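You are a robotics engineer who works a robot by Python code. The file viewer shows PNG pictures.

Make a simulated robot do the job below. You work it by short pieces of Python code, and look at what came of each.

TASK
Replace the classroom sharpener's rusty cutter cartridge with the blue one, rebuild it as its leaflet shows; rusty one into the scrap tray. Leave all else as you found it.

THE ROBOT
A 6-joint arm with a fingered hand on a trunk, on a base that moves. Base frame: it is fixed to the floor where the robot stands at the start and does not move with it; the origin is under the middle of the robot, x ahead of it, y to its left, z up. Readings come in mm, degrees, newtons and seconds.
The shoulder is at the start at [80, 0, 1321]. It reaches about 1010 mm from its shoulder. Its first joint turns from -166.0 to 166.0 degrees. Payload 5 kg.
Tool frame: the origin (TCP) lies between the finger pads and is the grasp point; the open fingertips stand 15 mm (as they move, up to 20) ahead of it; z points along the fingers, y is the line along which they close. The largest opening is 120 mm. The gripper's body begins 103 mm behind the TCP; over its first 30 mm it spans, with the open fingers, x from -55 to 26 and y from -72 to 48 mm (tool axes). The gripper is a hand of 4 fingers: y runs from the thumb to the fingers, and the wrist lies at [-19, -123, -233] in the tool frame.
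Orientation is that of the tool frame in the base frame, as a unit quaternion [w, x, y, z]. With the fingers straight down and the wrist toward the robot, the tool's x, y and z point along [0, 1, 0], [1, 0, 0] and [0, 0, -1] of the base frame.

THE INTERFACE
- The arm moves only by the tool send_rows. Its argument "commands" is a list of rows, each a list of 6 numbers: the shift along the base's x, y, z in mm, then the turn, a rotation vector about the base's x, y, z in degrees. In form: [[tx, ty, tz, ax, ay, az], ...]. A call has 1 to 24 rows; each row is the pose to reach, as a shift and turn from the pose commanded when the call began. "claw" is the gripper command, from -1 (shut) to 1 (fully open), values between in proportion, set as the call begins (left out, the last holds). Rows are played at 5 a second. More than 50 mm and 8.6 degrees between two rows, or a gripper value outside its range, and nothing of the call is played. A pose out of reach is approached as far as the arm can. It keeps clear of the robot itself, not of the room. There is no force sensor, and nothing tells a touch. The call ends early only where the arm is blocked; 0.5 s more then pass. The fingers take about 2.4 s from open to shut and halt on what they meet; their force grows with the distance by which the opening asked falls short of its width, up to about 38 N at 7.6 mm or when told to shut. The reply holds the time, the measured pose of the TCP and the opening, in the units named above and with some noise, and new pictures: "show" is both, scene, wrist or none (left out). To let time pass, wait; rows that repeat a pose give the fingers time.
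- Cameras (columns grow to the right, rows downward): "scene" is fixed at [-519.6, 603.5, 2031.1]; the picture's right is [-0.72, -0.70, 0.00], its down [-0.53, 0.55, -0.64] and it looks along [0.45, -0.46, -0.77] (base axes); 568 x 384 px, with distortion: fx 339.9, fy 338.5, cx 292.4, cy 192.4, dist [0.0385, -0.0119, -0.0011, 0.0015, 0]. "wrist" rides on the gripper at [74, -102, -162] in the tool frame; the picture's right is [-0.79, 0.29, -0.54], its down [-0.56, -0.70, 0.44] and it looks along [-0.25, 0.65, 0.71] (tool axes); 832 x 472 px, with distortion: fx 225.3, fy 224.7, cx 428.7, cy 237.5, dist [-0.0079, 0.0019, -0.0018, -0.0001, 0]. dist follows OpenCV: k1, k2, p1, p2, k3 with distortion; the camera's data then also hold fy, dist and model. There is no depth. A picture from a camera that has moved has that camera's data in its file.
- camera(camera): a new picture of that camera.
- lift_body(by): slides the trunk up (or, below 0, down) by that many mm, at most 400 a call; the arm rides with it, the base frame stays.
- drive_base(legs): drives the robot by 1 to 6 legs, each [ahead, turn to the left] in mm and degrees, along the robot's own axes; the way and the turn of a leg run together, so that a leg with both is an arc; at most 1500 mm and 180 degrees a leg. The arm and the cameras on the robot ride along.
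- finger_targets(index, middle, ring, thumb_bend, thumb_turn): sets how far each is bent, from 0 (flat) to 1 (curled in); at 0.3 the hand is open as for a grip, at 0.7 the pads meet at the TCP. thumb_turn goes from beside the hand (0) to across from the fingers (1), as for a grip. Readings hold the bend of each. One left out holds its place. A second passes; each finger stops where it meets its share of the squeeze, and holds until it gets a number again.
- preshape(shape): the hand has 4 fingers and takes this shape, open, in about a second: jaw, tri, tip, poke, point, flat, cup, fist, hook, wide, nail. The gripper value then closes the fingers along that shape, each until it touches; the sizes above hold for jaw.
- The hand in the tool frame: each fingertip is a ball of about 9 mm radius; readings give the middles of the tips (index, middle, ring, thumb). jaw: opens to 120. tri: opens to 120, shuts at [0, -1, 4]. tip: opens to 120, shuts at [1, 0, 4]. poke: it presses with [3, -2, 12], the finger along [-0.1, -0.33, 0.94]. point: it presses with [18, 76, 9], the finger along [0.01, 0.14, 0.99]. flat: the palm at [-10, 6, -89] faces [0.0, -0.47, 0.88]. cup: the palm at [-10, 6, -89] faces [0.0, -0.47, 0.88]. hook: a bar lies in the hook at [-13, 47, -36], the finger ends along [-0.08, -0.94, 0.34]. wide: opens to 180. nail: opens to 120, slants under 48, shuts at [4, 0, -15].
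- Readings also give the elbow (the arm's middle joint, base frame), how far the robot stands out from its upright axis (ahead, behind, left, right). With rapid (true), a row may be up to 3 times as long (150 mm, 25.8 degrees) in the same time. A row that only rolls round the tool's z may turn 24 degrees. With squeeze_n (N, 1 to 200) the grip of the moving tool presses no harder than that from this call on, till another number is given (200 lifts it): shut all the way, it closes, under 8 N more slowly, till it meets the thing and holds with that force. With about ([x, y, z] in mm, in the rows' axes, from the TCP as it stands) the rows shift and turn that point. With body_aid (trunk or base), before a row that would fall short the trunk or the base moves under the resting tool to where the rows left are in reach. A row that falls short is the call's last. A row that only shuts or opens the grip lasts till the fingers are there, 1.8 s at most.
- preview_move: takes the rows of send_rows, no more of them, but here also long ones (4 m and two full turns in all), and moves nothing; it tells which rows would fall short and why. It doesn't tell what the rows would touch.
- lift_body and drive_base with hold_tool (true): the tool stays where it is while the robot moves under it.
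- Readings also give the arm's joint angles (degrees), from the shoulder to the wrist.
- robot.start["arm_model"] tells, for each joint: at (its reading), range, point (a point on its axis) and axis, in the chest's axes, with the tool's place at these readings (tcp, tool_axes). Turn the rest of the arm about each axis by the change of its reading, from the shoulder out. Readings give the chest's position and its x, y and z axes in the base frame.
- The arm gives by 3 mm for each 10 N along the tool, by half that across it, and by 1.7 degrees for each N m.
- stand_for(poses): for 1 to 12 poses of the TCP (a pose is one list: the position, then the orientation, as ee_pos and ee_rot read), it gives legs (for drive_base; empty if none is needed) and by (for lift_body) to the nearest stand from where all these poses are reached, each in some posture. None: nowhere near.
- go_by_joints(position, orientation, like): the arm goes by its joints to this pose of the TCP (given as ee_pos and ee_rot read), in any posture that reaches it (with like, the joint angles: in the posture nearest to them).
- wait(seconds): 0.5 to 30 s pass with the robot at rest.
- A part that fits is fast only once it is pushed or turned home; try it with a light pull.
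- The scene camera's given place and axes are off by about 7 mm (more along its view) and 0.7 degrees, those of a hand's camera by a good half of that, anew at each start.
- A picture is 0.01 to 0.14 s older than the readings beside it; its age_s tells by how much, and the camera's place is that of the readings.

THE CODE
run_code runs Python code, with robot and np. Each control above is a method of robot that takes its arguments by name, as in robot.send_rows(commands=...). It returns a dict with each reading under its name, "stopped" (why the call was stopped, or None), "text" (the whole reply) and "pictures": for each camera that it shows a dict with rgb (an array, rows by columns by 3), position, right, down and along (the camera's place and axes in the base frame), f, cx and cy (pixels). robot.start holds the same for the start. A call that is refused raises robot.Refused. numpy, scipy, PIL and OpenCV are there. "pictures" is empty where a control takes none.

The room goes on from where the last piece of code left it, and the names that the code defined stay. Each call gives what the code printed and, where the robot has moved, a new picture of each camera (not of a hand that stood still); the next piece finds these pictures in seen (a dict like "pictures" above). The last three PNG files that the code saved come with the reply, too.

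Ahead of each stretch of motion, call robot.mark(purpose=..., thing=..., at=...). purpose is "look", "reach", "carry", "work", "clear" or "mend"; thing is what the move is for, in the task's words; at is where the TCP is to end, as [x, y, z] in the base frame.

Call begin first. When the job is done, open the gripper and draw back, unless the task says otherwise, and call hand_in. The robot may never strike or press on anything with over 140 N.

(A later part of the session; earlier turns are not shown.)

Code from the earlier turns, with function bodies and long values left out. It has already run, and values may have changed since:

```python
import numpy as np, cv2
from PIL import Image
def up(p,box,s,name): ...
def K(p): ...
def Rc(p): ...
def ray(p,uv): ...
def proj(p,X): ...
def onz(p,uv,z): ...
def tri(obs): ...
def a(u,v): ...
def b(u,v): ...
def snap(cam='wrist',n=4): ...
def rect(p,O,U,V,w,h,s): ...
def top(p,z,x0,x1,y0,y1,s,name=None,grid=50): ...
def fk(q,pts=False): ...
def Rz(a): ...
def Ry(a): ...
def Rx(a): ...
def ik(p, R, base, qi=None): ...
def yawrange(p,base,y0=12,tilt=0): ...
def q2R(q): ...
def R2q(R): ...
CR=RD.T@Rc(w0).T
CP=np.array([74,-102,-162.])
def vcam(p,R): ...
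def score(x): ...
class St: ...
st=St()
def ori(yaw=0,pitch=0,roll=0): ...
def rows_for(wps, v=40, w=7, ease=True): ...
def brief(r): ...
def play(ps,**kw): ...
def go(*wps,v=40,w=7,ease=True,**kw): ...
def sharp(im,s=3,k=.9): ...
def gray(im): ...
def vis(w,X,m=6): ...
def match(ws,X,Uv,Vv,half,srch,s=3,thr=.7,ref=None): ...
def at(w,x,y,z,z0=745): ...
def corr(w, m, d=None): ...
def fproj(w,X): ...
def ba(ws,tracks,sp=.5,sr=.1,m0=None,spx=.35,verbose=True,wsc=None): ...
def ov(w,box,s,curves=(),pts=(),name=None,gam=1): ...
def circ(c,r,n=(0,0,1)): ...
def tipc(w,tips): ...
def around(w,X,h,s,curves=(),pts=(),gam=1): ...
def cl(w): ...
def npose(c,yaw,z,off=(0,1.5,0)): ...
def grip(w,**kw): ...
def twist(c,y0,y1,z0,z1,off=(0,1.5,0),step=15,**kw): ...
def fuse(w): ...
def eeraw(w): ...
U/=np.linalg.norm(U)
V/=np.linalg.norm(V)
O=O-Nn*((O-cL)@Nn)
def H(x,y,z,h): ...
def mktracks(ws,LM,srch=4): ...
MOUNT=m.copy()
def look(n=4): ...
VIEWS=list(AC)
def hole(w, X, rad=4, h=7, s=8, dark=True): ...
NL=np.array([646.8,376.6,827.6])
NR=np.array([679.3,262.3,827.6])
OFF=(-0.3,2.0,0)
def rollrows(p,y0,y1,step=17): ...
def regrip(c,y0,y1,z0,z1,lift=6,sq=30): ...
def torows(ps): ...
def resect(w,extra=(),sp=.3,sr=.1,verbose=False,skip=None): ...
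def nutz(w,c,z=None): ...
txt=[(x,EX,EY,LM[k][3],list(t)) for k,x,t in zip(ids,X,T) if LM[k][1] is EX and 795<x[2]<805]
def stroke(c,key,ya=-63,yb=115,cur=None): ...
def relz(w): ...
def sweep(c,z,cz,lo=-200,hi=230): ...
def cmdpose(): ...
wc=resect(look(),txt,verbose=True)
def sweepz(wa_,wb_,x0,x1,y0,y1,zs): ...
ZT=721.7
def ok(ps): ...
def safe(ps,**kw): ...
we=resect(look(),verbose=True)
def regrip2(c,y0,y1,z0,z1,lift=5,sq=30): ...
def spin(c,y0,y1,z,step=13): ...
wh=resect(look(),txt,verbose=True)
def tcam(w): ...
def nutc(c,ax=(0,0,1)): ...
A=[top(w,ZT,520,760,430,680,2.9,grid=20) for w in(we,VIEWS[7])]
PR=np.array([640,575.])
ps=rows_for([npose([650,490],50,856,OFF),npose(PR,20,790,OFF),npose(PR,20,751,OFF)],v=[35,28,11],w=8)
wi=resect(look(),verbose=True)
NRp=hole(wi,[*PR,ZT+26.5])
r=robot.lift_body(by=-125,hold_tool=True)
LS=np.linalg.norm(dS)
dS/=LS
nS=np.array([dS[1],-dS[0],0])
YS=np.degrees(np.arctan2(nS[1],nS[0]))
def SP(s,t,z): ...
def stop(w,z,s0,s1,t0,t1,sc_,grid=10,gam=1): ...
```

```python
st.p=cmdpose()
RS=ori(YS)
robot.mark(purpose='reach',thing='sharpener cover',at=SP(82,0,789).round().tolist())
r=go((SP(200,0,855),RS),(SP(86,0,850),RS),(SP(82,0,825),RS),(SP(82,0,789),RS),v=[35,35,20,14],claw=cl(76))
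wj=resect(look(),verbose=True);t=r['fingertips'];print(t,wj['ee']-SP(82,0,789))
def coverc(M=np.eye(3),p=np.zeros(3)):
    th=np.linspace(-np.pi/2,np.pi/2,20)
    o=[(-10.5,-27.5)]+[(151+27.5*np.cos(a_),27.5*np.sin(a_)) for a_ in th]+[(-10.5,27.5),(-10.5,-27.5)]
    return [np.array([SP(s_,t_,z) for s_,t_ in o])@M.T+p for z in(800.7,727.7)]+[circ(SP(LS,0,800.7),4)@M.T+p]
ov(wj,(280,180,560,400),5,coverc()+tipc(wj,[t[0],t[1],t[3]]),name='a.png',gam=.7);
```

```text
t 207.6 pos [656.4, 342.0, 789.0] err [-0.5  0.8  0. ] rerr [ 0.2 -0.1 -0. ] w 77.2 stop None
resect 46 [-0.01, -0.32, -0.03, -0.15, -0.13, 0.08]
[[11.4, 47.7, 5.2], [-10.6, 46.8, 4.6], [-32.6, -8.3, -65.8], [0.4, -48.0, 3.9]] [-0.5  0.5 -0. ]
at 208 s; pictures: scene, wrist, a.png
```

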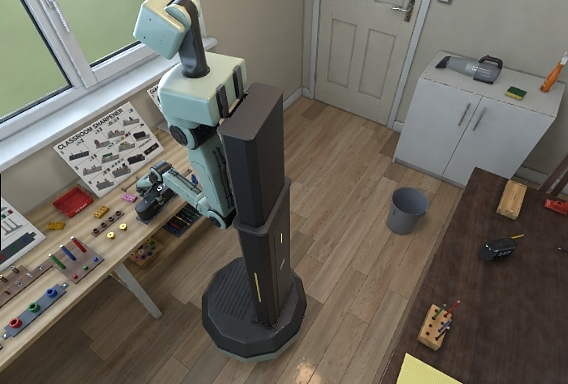

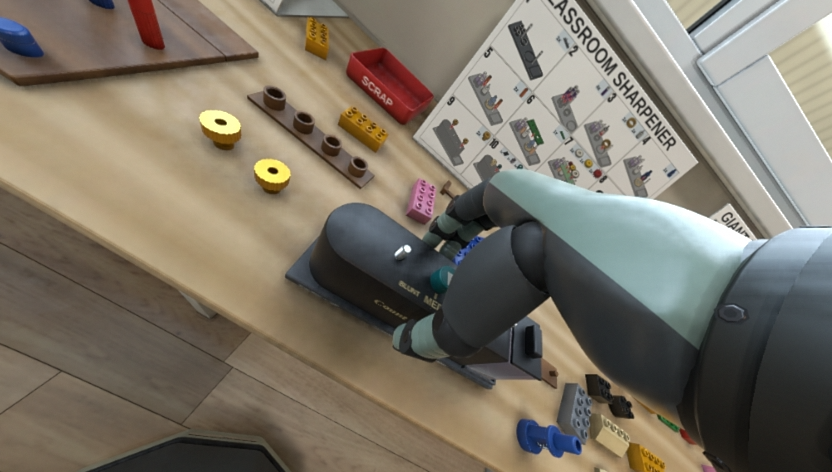

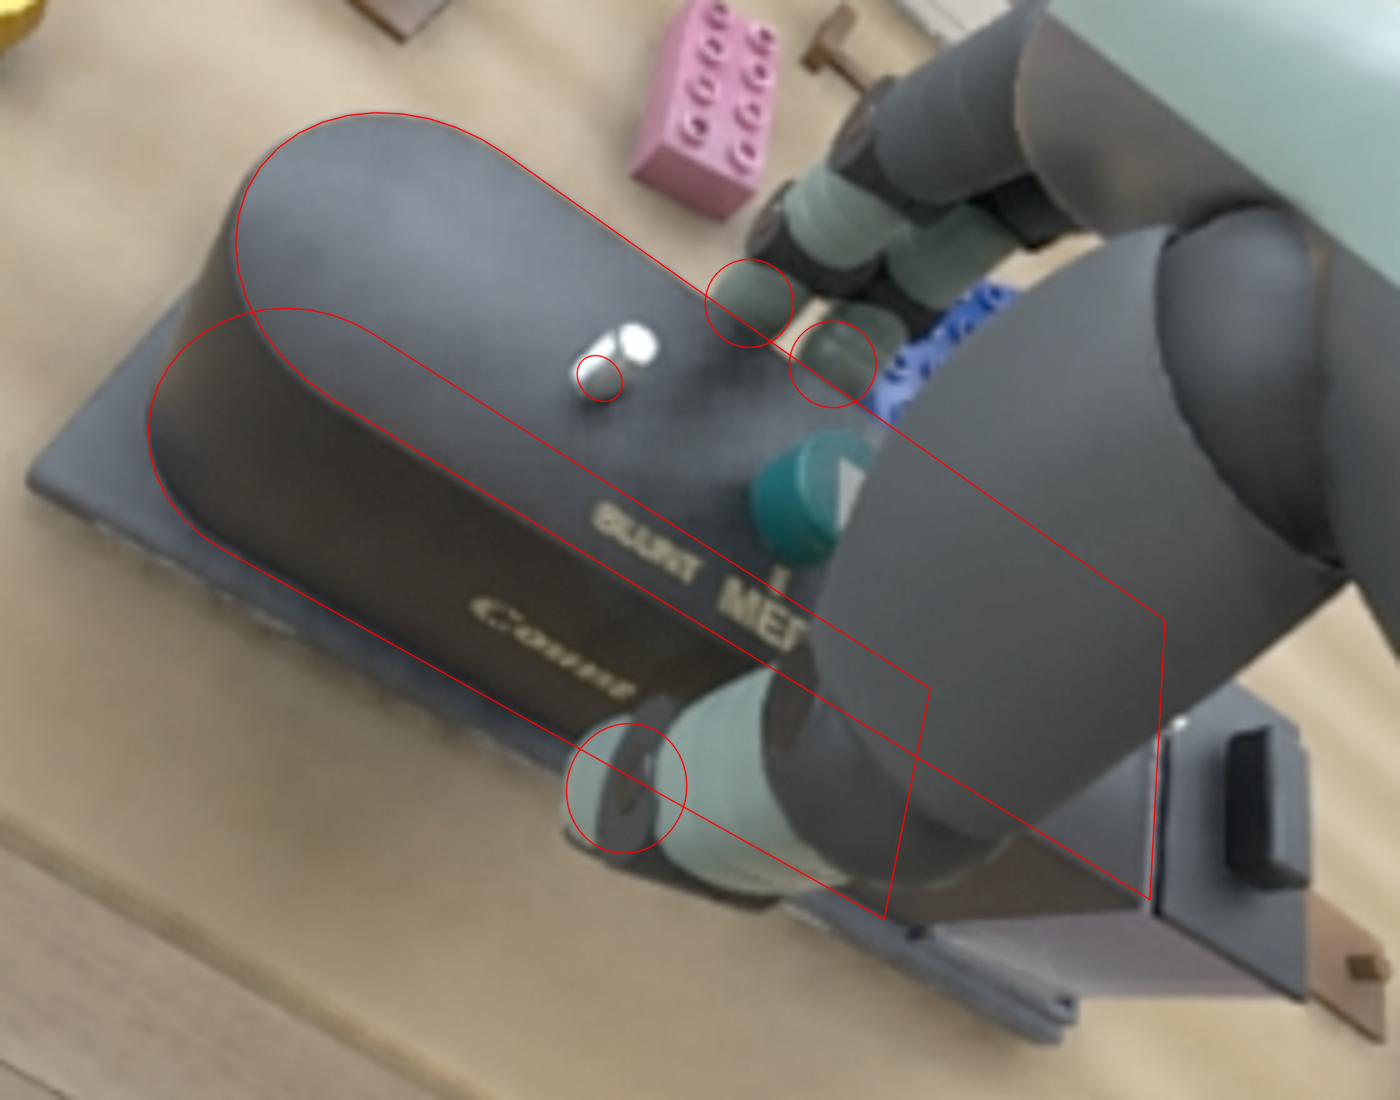

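```python
robot.mark(purpose='carry',thing='sharpener cover',at=[865,115,783])
r=grip(0,squeeze_n=22);print(r['fingertips'])
wk=resect(look(),verbose=True);print(wk['ee']-SP(82,0,789))
r=go(st.p+[0,0,22],v=5);print(r['fingertips'])
wl=resect(look(),verbose=True);print(wl['ee']-SP(82,0,789))
A=[ov(wk,(280,180,560,400),3,coverc(),gam=.7),ov(wl,(280,180,560,400),3,coverc(p=np.array([0,0,22])),gam=.7)]
Image.fromarray(np.hstack(A)).save('a.png')
```

```text
t 209.5 pos [656.6, 341.8, 788.4] err [-0.3  0.6 -0.6] rerr [ 0.2 -0.1 -0. ] w 51.5 stop None
[[11.5, 33.8, 5.2], [-11.6, 33.7, 5.0], [-33.5, -7.8, -72.2], [-0.7, -37.1, 3.3]]
resect 46 [0.3, -0.09, 0.09, -0.13, -0.14, 0.09]
[ 0.   0.5 -0.5]
t 211.2 pos [656.3, 341.3, 812.1] err [-0.6  0.1  1.1] rerr [ 0.2 -0.1 -0. ] w 50.5 stop None
[[11.5, 33.8, 5.2], [-11.6, 33.7, 5.0], [-32.8, -5.3, -78.8], [-0.7, -37.1, 3.3]]
resect 43 [0.31, 0.17, -0.34, -0.17, -0.05, 0.08]
[-0.3  0.3 22.8]
at 211 s; pictures: scene, wrist, a.png
```

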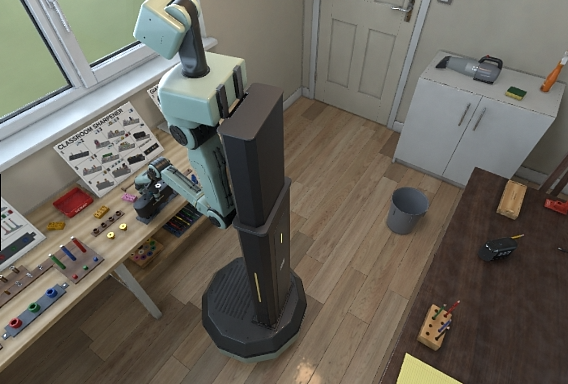

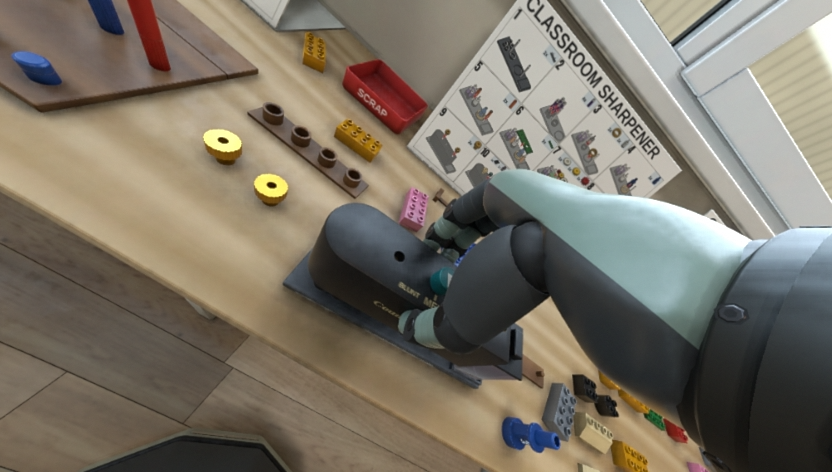

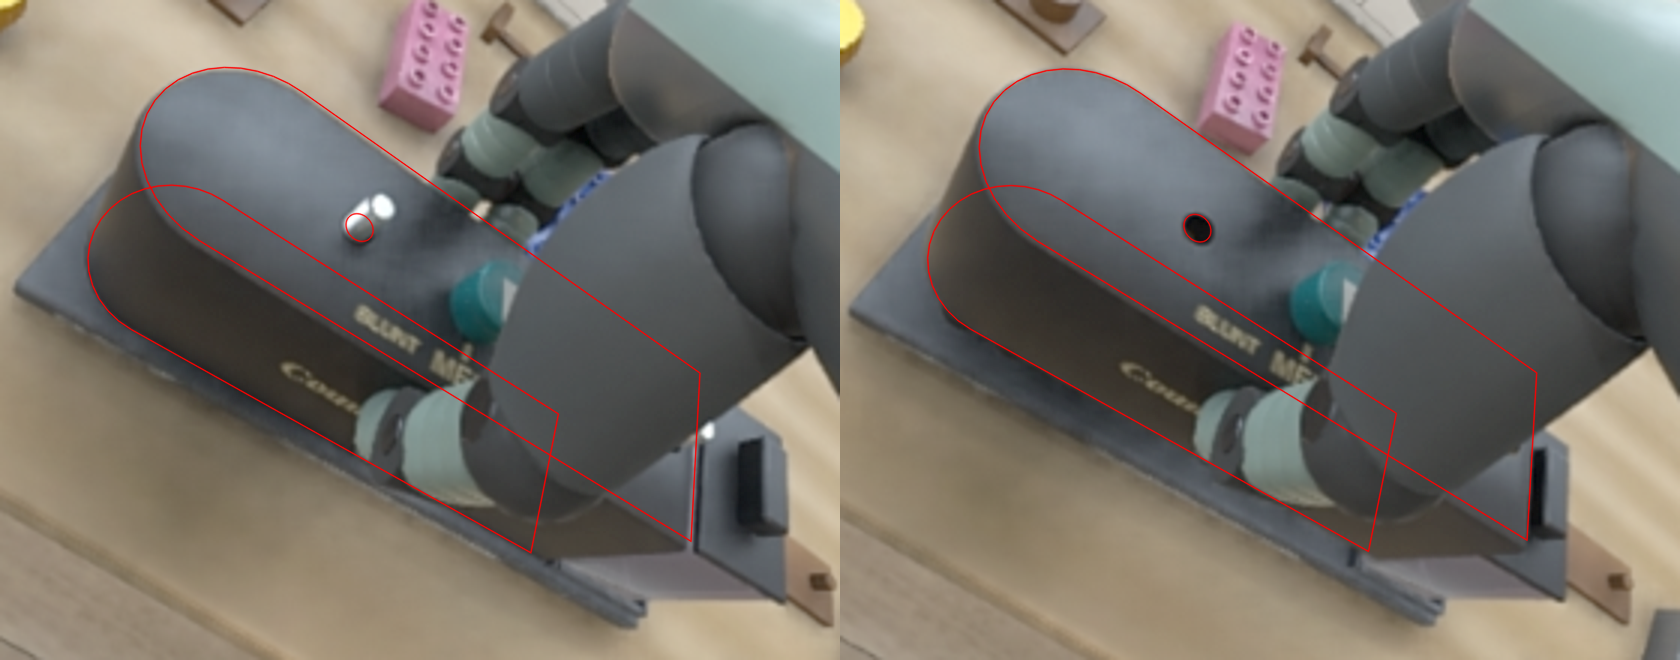

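```python
r=safe(rows_for([(st.p+[0,0,85],RS)],v=12))
wm=resect(look(),verbose=True)
ov(wm,(240,180,560,420),4,coverc(p=np.array([0,0,107])),name='a.png',gam=.7)
up(snap('scene',4),(110,150,220,250),10,'b.png')
```

```text
t 213.2 pos [655.9, 340.2, 895.7] err [-1.  -1.  -0.3] rerr [-0.1  0.1  0.1] w 50.3 stop None
resect 31 [0.32, 0.26, 0.1, -0.05, -0.1, 0.04]
at 213 s; pictures: scene, wrist, a.png, b.png
```

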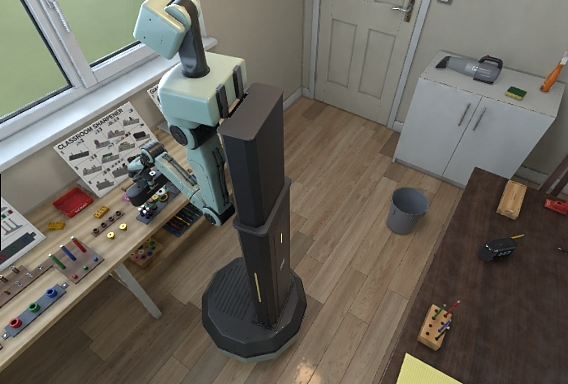

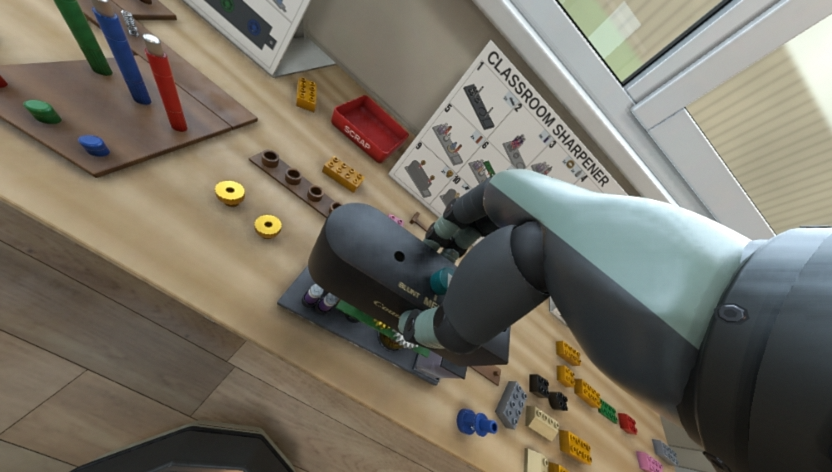

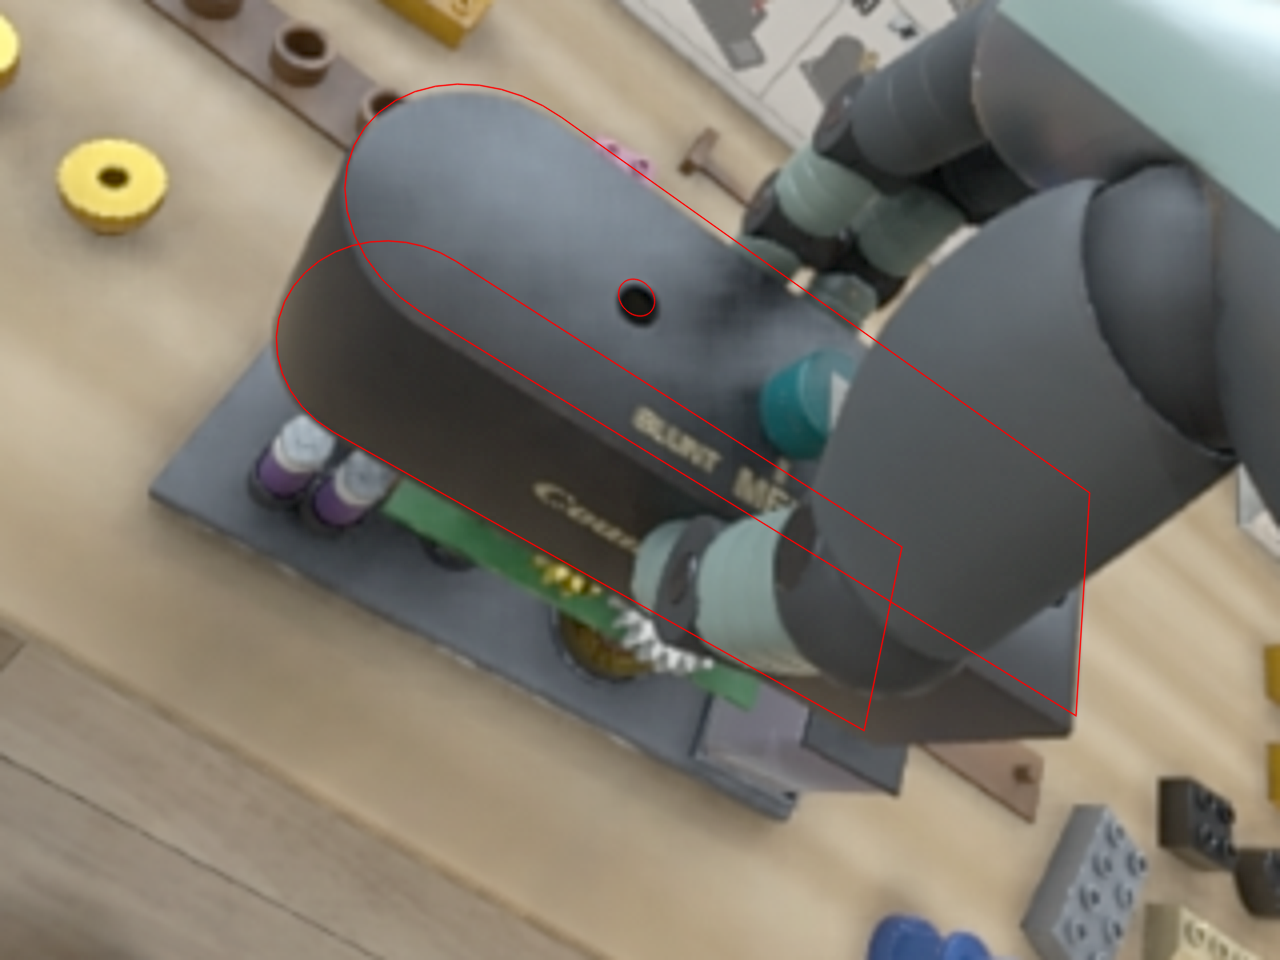

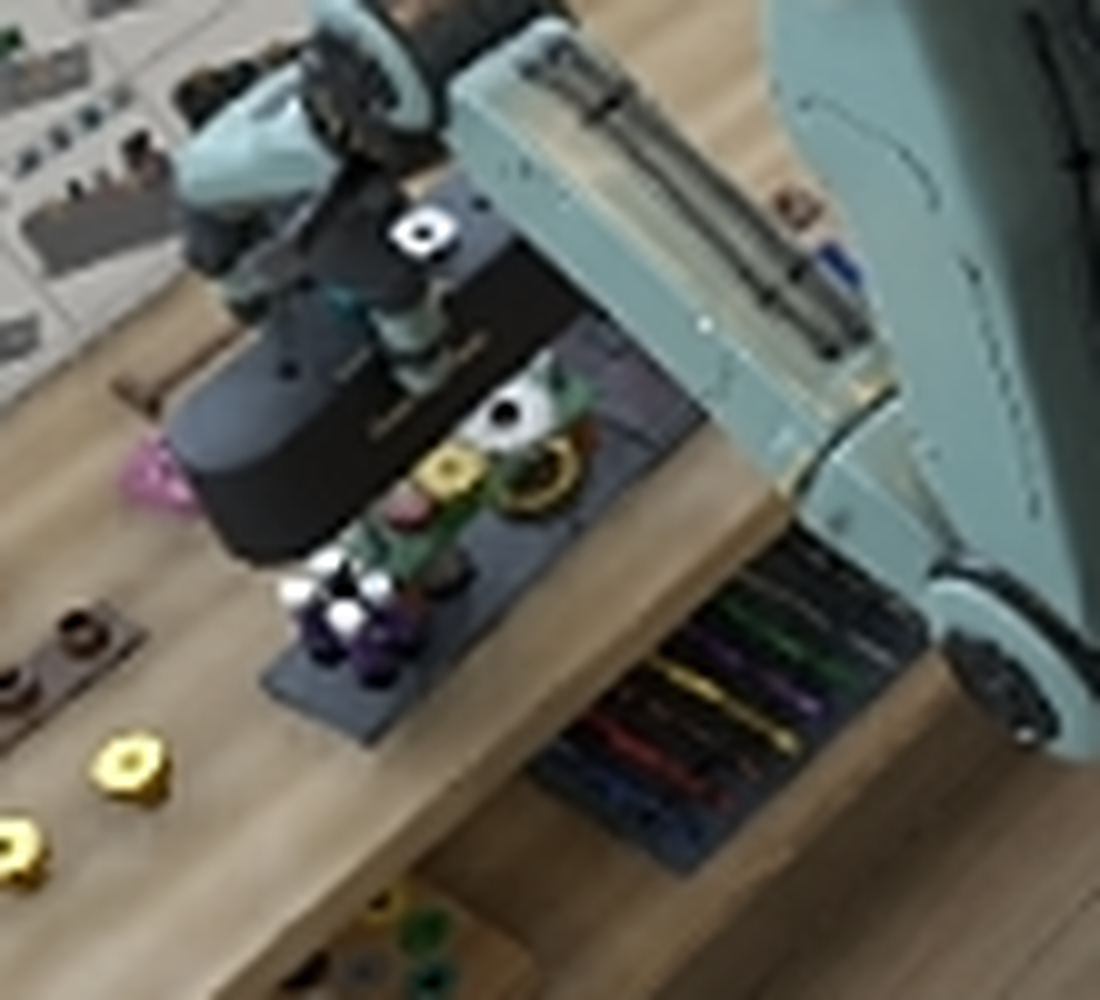

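```python
PC=np.array([862,122.,0]);RC=ori(10)
r=safe(rows_for([(np.array([790,190,890.]),ori(12)),(PC+[0,0,830],RC),(PC+[0,0,787],RC)],v=[35,30,15]))
r=go(PC+[0,0,781.3],v=3,ease=False)
wn=resect(look(),verbose=True)
```

```text
t 216.4 pos [862.7, 122.3, 788.6] err [0.7 0.3 1.6] rerr [ 0.2 -0.1  0.1] w 50.6 stop None
t 217.1 pos [862.5, 122.5, 782.5] err [0.5 0.5 1.2] rerr [0.2 0.1 0.1] w 50.6 stop None
resect 23 [-0.34, 0.17, -0.41, -0.09, 0.02, 0.03]
at 217 s; pictures: scene, wrist
```

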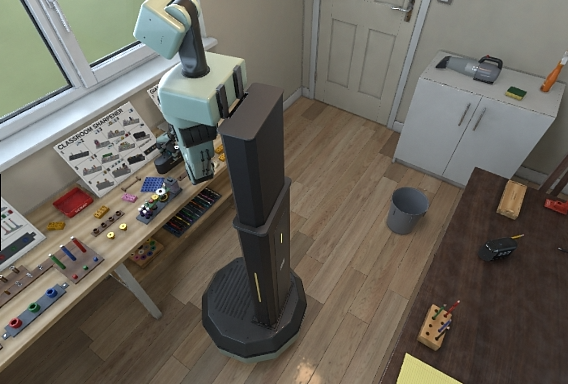

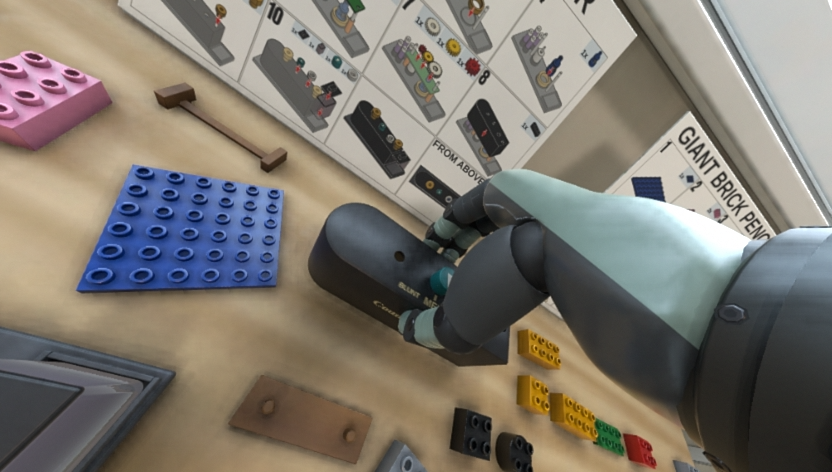

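```python
robot.mark(purpose='clear',thing='sharpener cover',at=[862,122,840])
r=play([(st.p+[0,0,.5],st.R)]*2,claw=cl(74))
COVER_GRIP=(st.p.copy(),st.R.copy(),wn)
r=go(st.p+[0,0,56],v=20)
wo=resect(look(),verbose=True)
robot.mark(purpose='reach',thing='white gear',at=SP(33,0,790).round().tolist())
r=safe(rows_for([(np.array([790,180,862.]),ori(12)),(SP(-5,25,862),RS)],v=35),claw=cl(64))
wp=resect(look(8),verbose=True)
ov(wp,(200,200,480,400),5.5,name='a.png',gam=.8)
Image.fromarray(sharp(rect(wo,O+205*U+45*V,U,V,195,250,5),5)).save('b.png')
```

```text
t 218.8 pos [861.3, 122.0, 782.0] err [-0.7  0.   0.2] rerr [0.1 0.1 0.1] w 74.1 stop None
t 220.0 pos [860.9, 122.6, 837.6] err [-1.1  0.6 -0.2] rerr [0.2 0.  0.1] w 74.1 stop None
resect 37 [0.28, 0.27, 0.14, -0.1, -0.11, -0.02]
t 221.9 pos [705.4, 264.5, 863.0] err [0.7 0.2 1. ] rerr [-0.1 -0.1 -0.2] w 63.1 stop None
resect 47 [-0.53, -0.18, -0.4, -0.1, -0.05, 0.09]
at 222 s; pictures: scene, wrist, a.png, b.png
```

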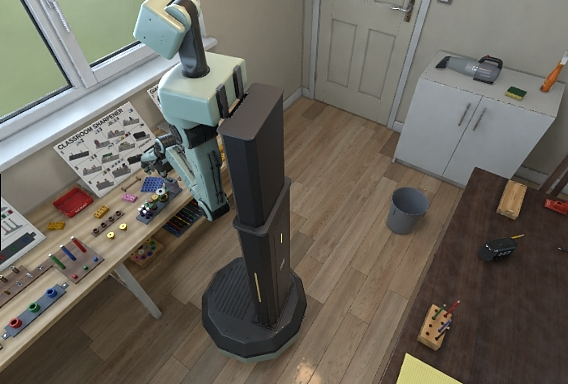

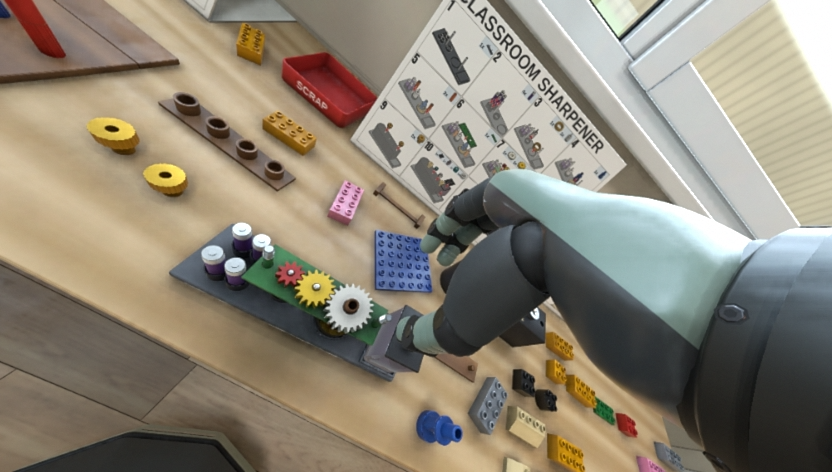

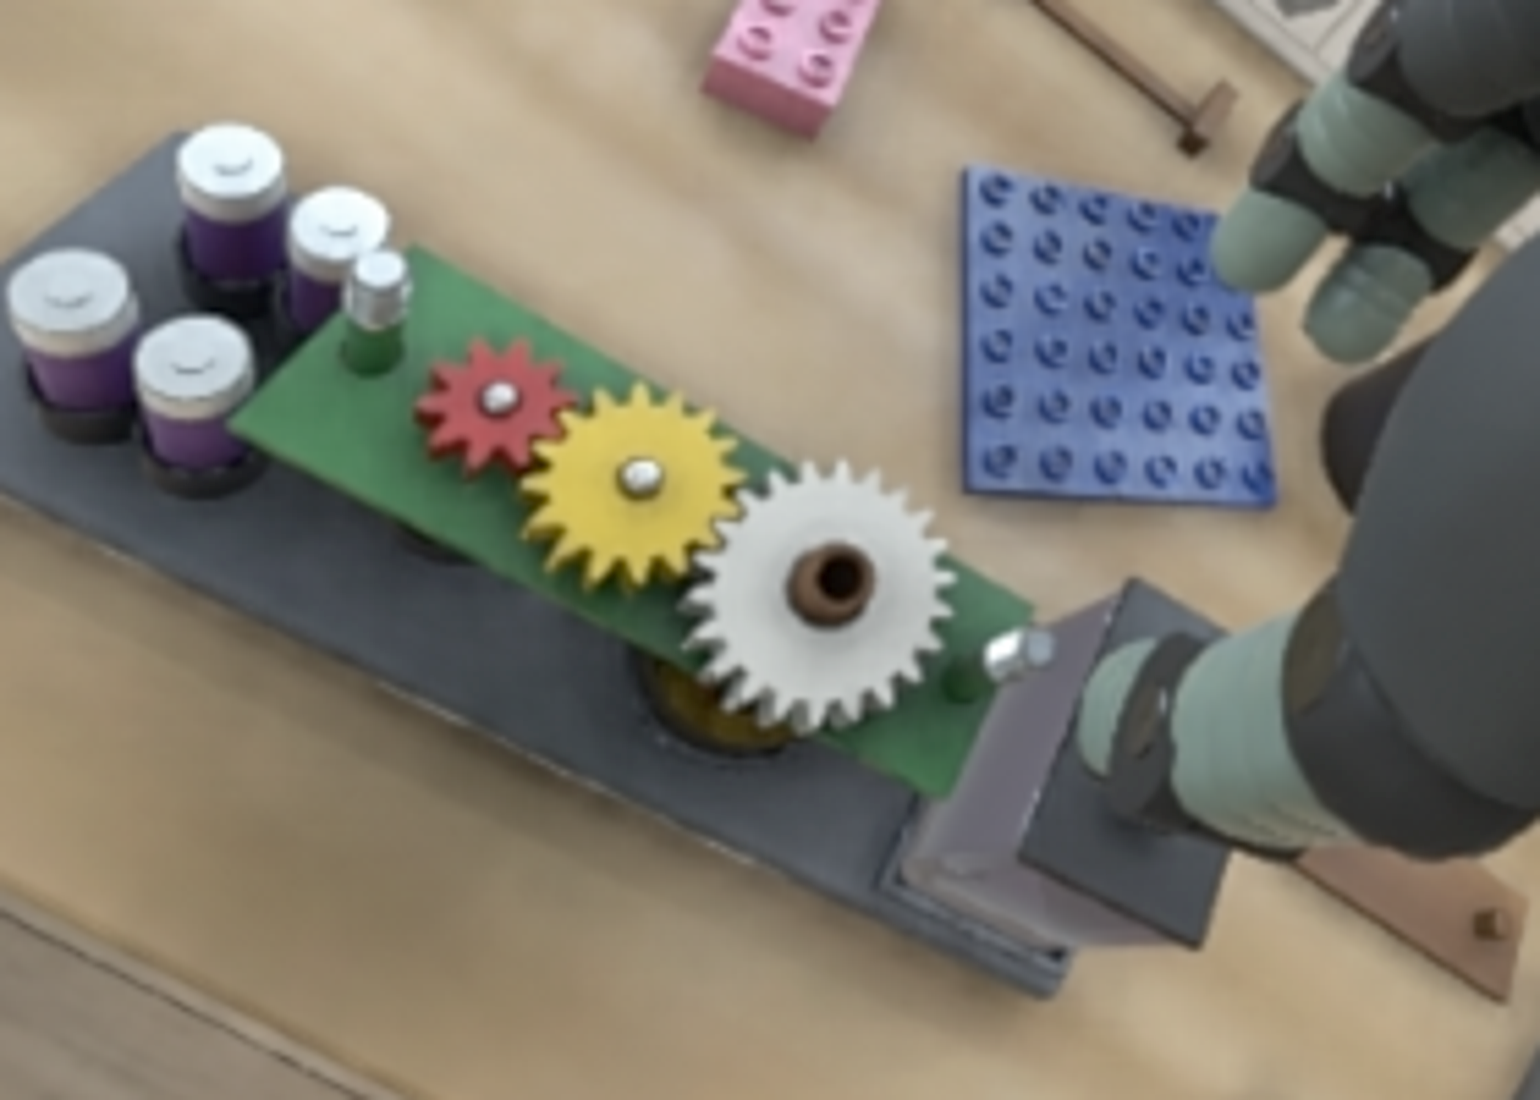

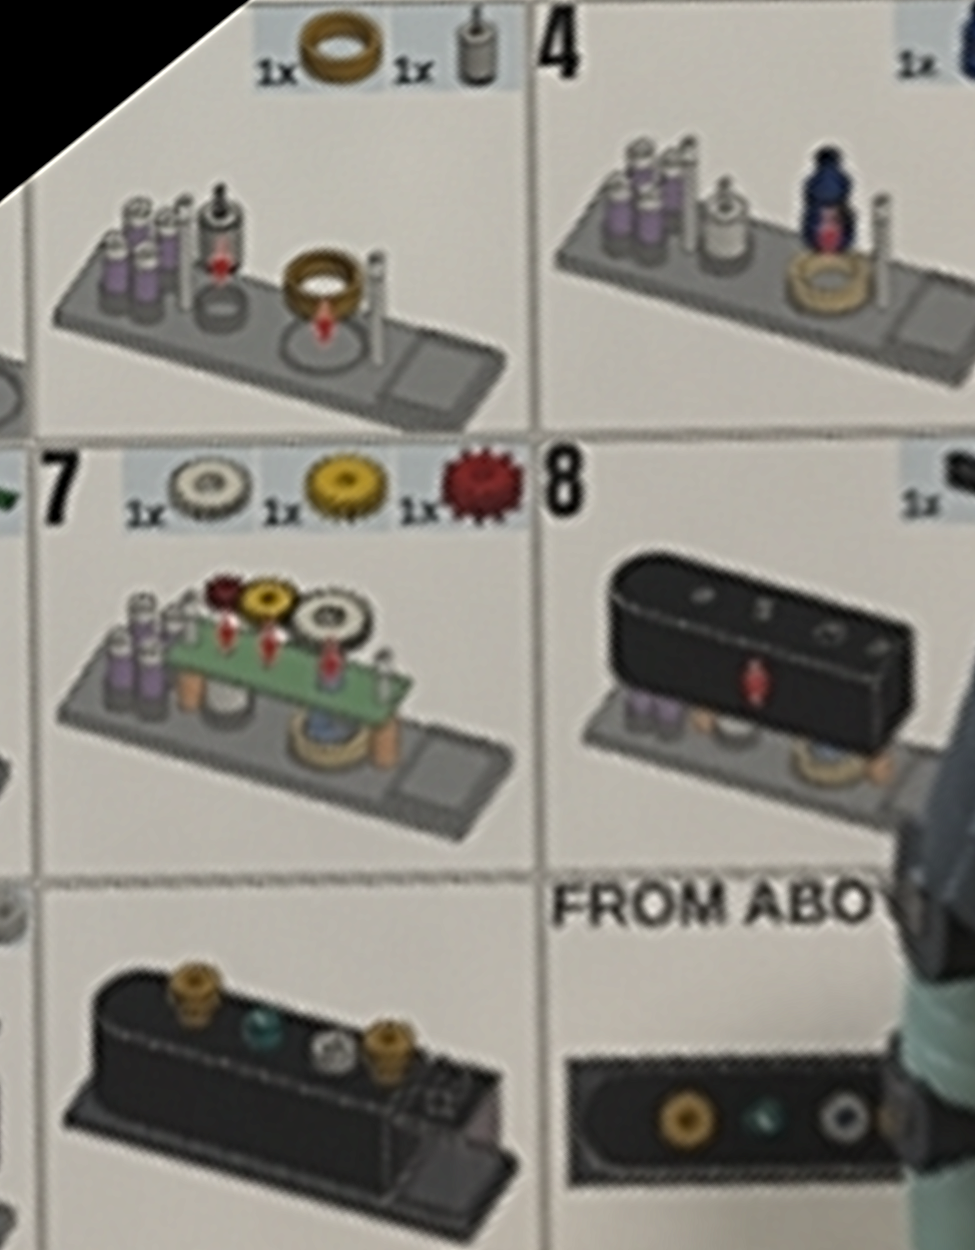

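```python
def toS(X): X=np.array(X,float);d=X-[NR[0],NR[1],0];return np.array([d@dS,d@nS,X[2]])
def ont(w,uv,t=0):
    o,d=ray(w,uv);k=(t-toS(o)[1])/(d@nS);return toS(o+k*d)
def px(u,v,box=(200,200),s=5.5): return (box[0]+(u+.5)/s-.5,box[1]+(v+.5)/s-.5)
print(toS(wp['position']))
for n,uv in [('studL top',(380,270)),('studL at plate',(372,350)),('red shaft top',(501,396)),('red gear',(496,403)),('yel pin top',(642,476)),('yel gear',(633,484)),('neck top',(840,575)),('white',(821,593)),('studR top',(1036,648)),('studR plate',(962,683))]:
    print(n,ont(wp,px(*uv)))
for z in(774,778,782):
    print(z,[toS(onz(wp,px(*uv),z))[:2] for uv in[(228,424),(414,245),(1034,608),(947,797)]])
Image.fromarray(np.vstack([stop(wp,z,-20,175,-35,35,7,gam=.8) for z in(778,786)])).save('a.png')
```

```text
[  66.7  -76.1 1021.8]
studL top [117.7  -0.  815. ]
studL at plate [117.7   0.  781.5]
red shaft top [ 95.9   0.  792.9]
red gear [ 96.3  -0.  788.7]
yel pin top [ 70.1  -0.  792.5]
yel gear [ 70.6   0.  786.7]
neck top [ 32.9  -0.  797.8]
white [ 32.3   0.  784.5]
studR top [ -0.6   0.  813.8]
studR plate [ -1.1   0.  778.3]
774 [array([127.1, -18.5]), array([126.8,  22.1]), array([-9.5, 21.6]), array([ -9.2, -18.1])]
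778 [array([126.1, -19.5]), array([125.9,  20.5]), array([-8.3, 20. ]), array([ -8. , -19.1])]
782 [array([125.1, -20.4]), array([124.9,  18.9]), array([-7. , 18.5]), array([ -6.7, -20. ])]
at 222 s; pictures: a.png
```

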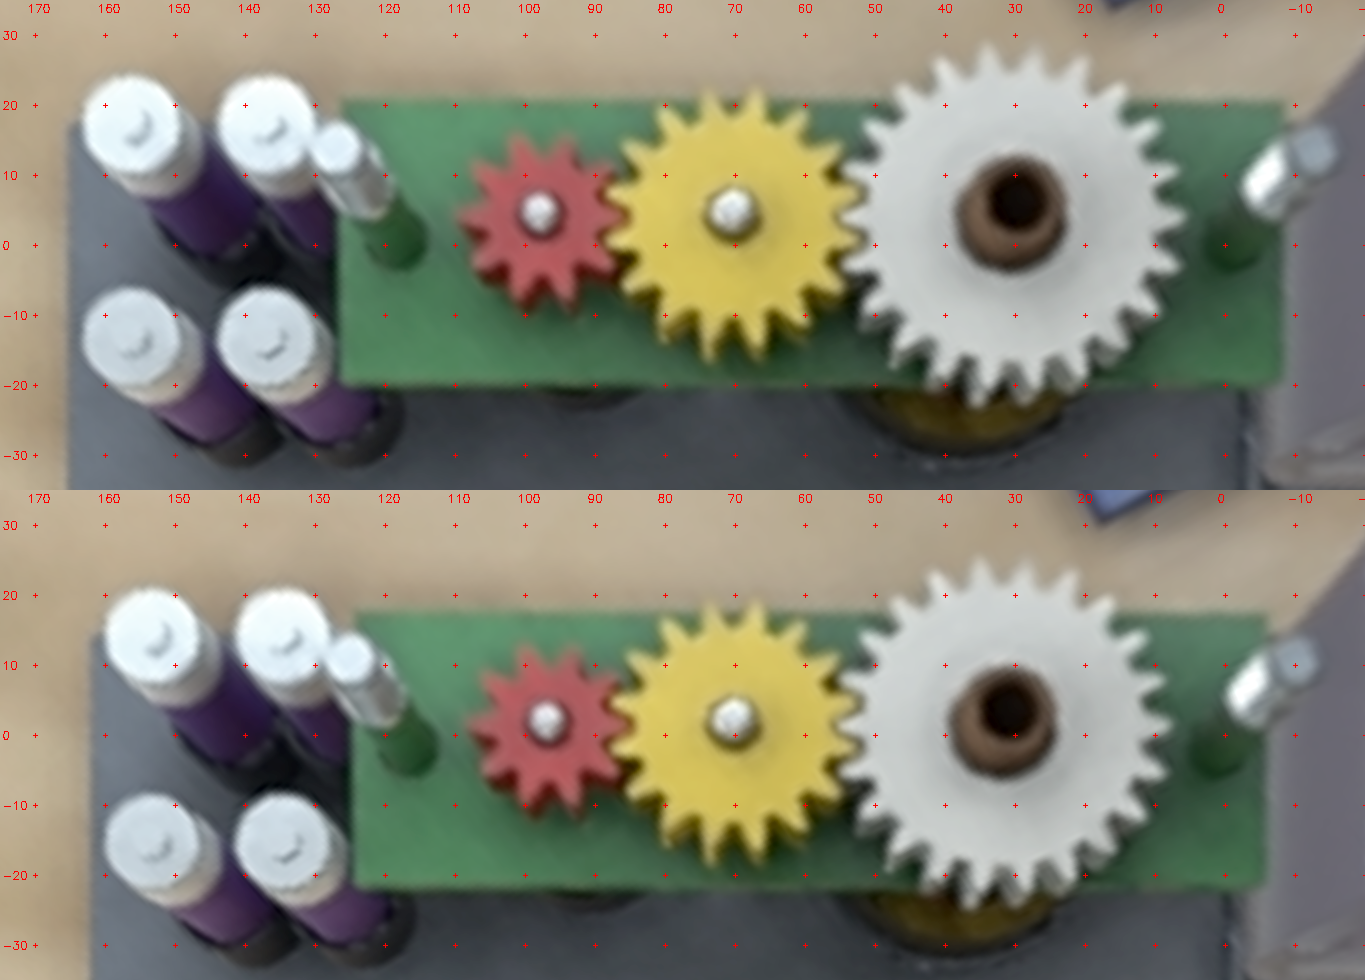

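```python
r=go((SP(32.4,-1,835),RS),(SP(32.4,-1,812),RS),v=[25,12],claw=cl(58))
wq=resect(look(8),verbose=True);print(r['fingertips'],toS(wq['ee']))
ov(wq,(250,190,490,380),6,name='a.png',gam=.8)
Image.fromarray(np.vstack([stop(w,787.5,-20,175,-35,35,7,gam=.8) for w in(wp,wq)])).save('b.png')
```

```text
t 223.4 pos [668.0, 293.3, 812.8] err [-1.5  0.1  0.8] rerr [ 0.1 -0.1 -0.2] w 57.6 stop None
resect 48 [0.76, -0.38, -0.45, -0.12, 0.06, -0.01]
[[11.5, 38.5, 5.3], [-10.8, 37.8, 5.1], [-33.5, -7.4, -64.8], [0.0, -39.4, 3.5]] [ 32.3  -1.8 812.4]
at 223 s; pictures: scene, wrist, a.png, b.png
```

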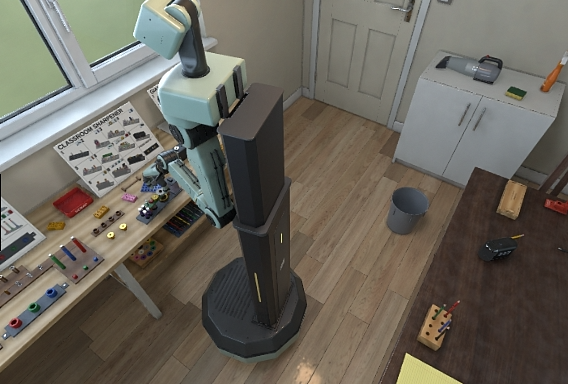

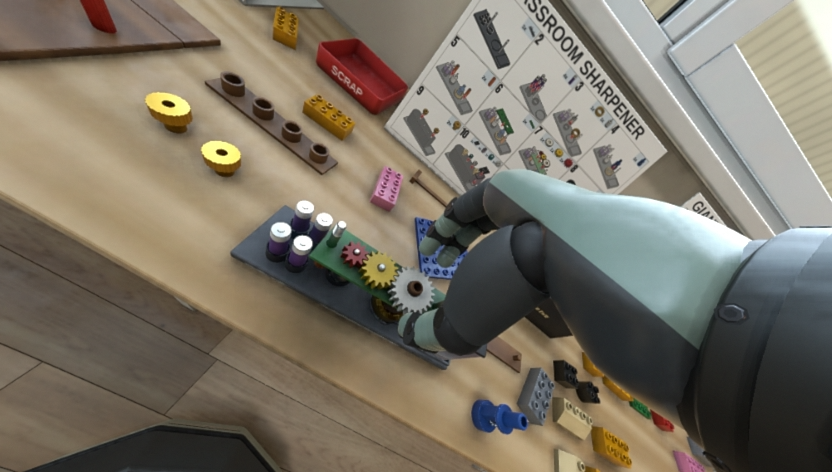

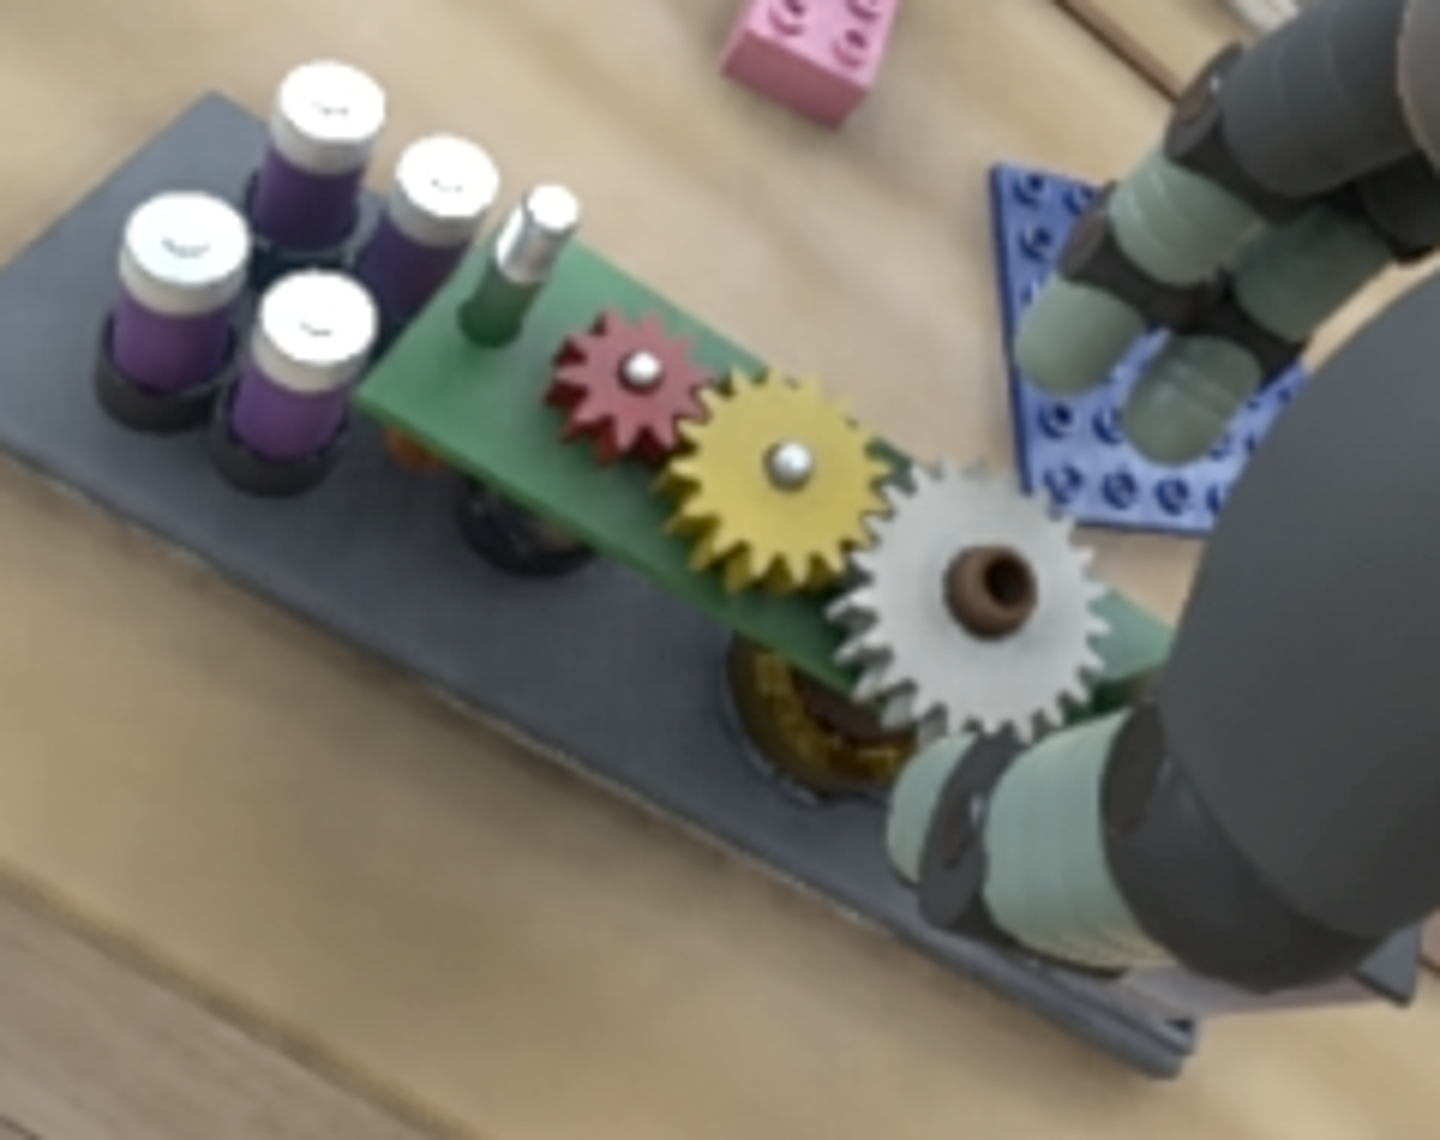

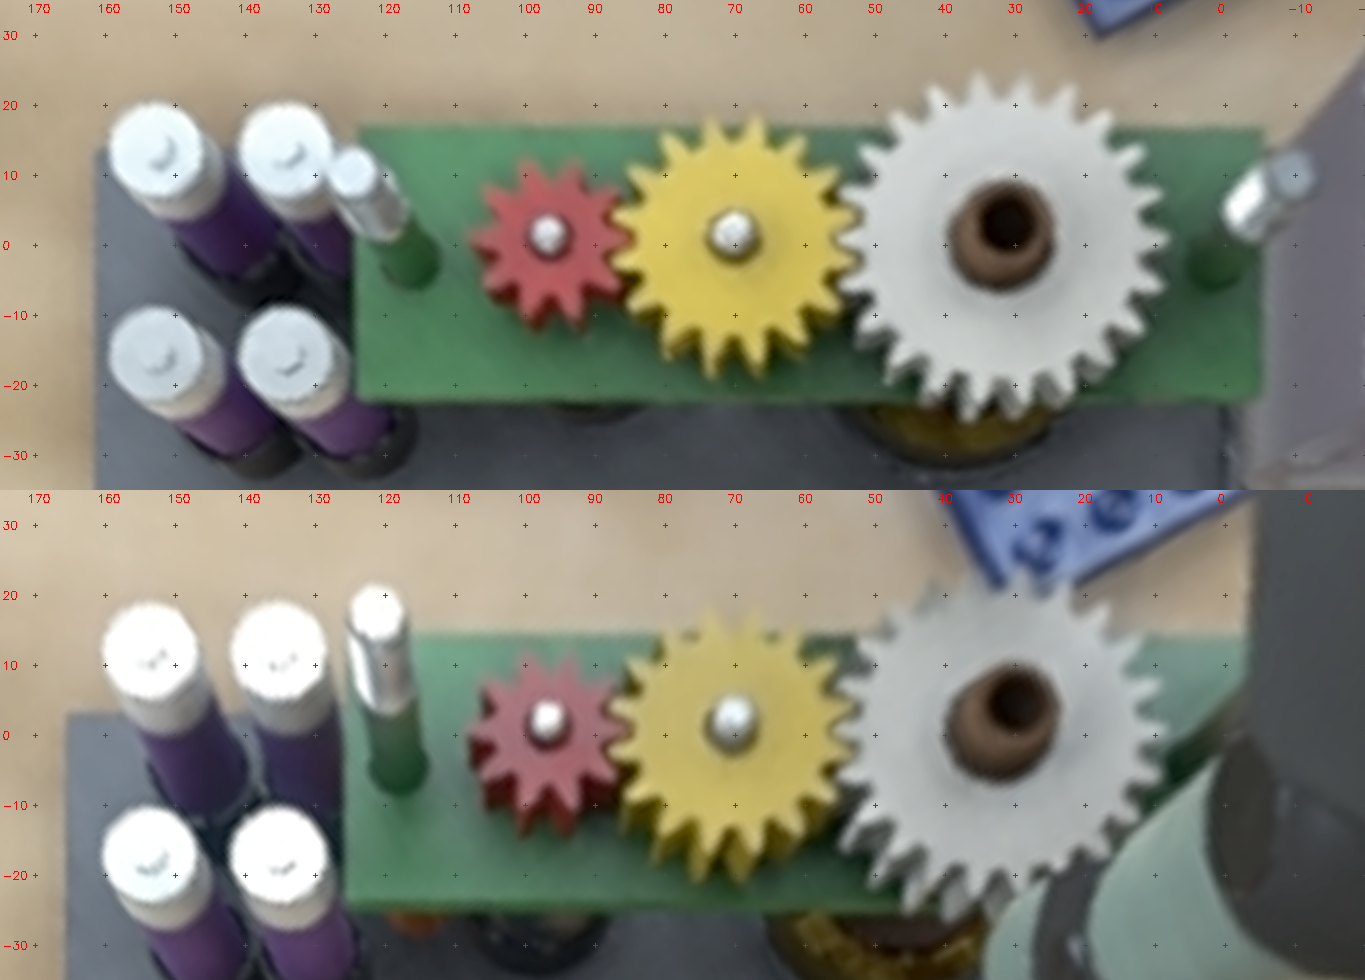

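```python
RG_=ori(YS,-1.5)
r=go((SP(32.3,-0.8,789.2),RG_),v=8)
wr=resect(look(),verbose=True);print(toS(wr['ee']))
robot.mark(purpose='carry',thing='white gear',at=[739,496,750])
r=grip(0,squeeze_n=10);print(r['fingertips'])
ws=resect(look(),verbose=True);print(toS(ws['ee']))
r=go(st.p+[0,0,4],v=2,ease=False);print(r['fingertips'])
wt=resect(look(),verbose=True);print(toS(wt['ee']))
def gc(c,r_): return [circ(c,r_),circ(np.array(c)-[0,0,8],r_)]
A=[ov(w,(340,200,490,360),3.5,gc(SP(32.2,0,787.5+dz),23.7)+[circ(SP(70.3,0,787.5),17.5)],gam=.8) for w,dz in((wr,0),(ws,0),(wt,4))]
Image.fromarray(np.hstack(A)).save('a.png')
```

```text
t 224.6 pos [669.3, 293.9, 789.5] err [-0.4  0.8  0.3] rerr [-0.2 -0.2 -0.2] w 57.6 stop None
resect 51 [0.43, -0.78, -0.34, -0.1, -0.05, 0.0]
[ 32.3  -0.8 789.2]
t 225.9 pos [669.5, 293.9, 789.8] err [-0.2  0.8  0.6] rerr [-0.2 -0.2 -0.2] w 37.4 stop None
[[11.4, 28.0, 5.7], [-12.5, 24.5, 3.6], [-33.1, -8.5, -66.3], [0.8, -31.7, 4.1]]
resect 51 [0.51, -0.74, -0.23, -0.1, -0.07, -0.01]
[ 32.2  -0.5 789.6]
t 226.8 pos [668.3, 292.7, 792.5] err [-1.4 -0.4 -0.7] rerr [-0.2 -0.2 -0.2] w 33.6 stop None
[[11.7, 26.2, 5.1], [-12.0, 24.4, 5.1], [-33.5, -6.7, -75.9], [-0.2, -28.5, 3.6]]
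resect 51 [1.38, 0.07, 0.38, -0.05, -0.12, 0.06]
[ 31.9  -0.9 792.9]
at 227 s; pictures: scene, wrist, a.png
```

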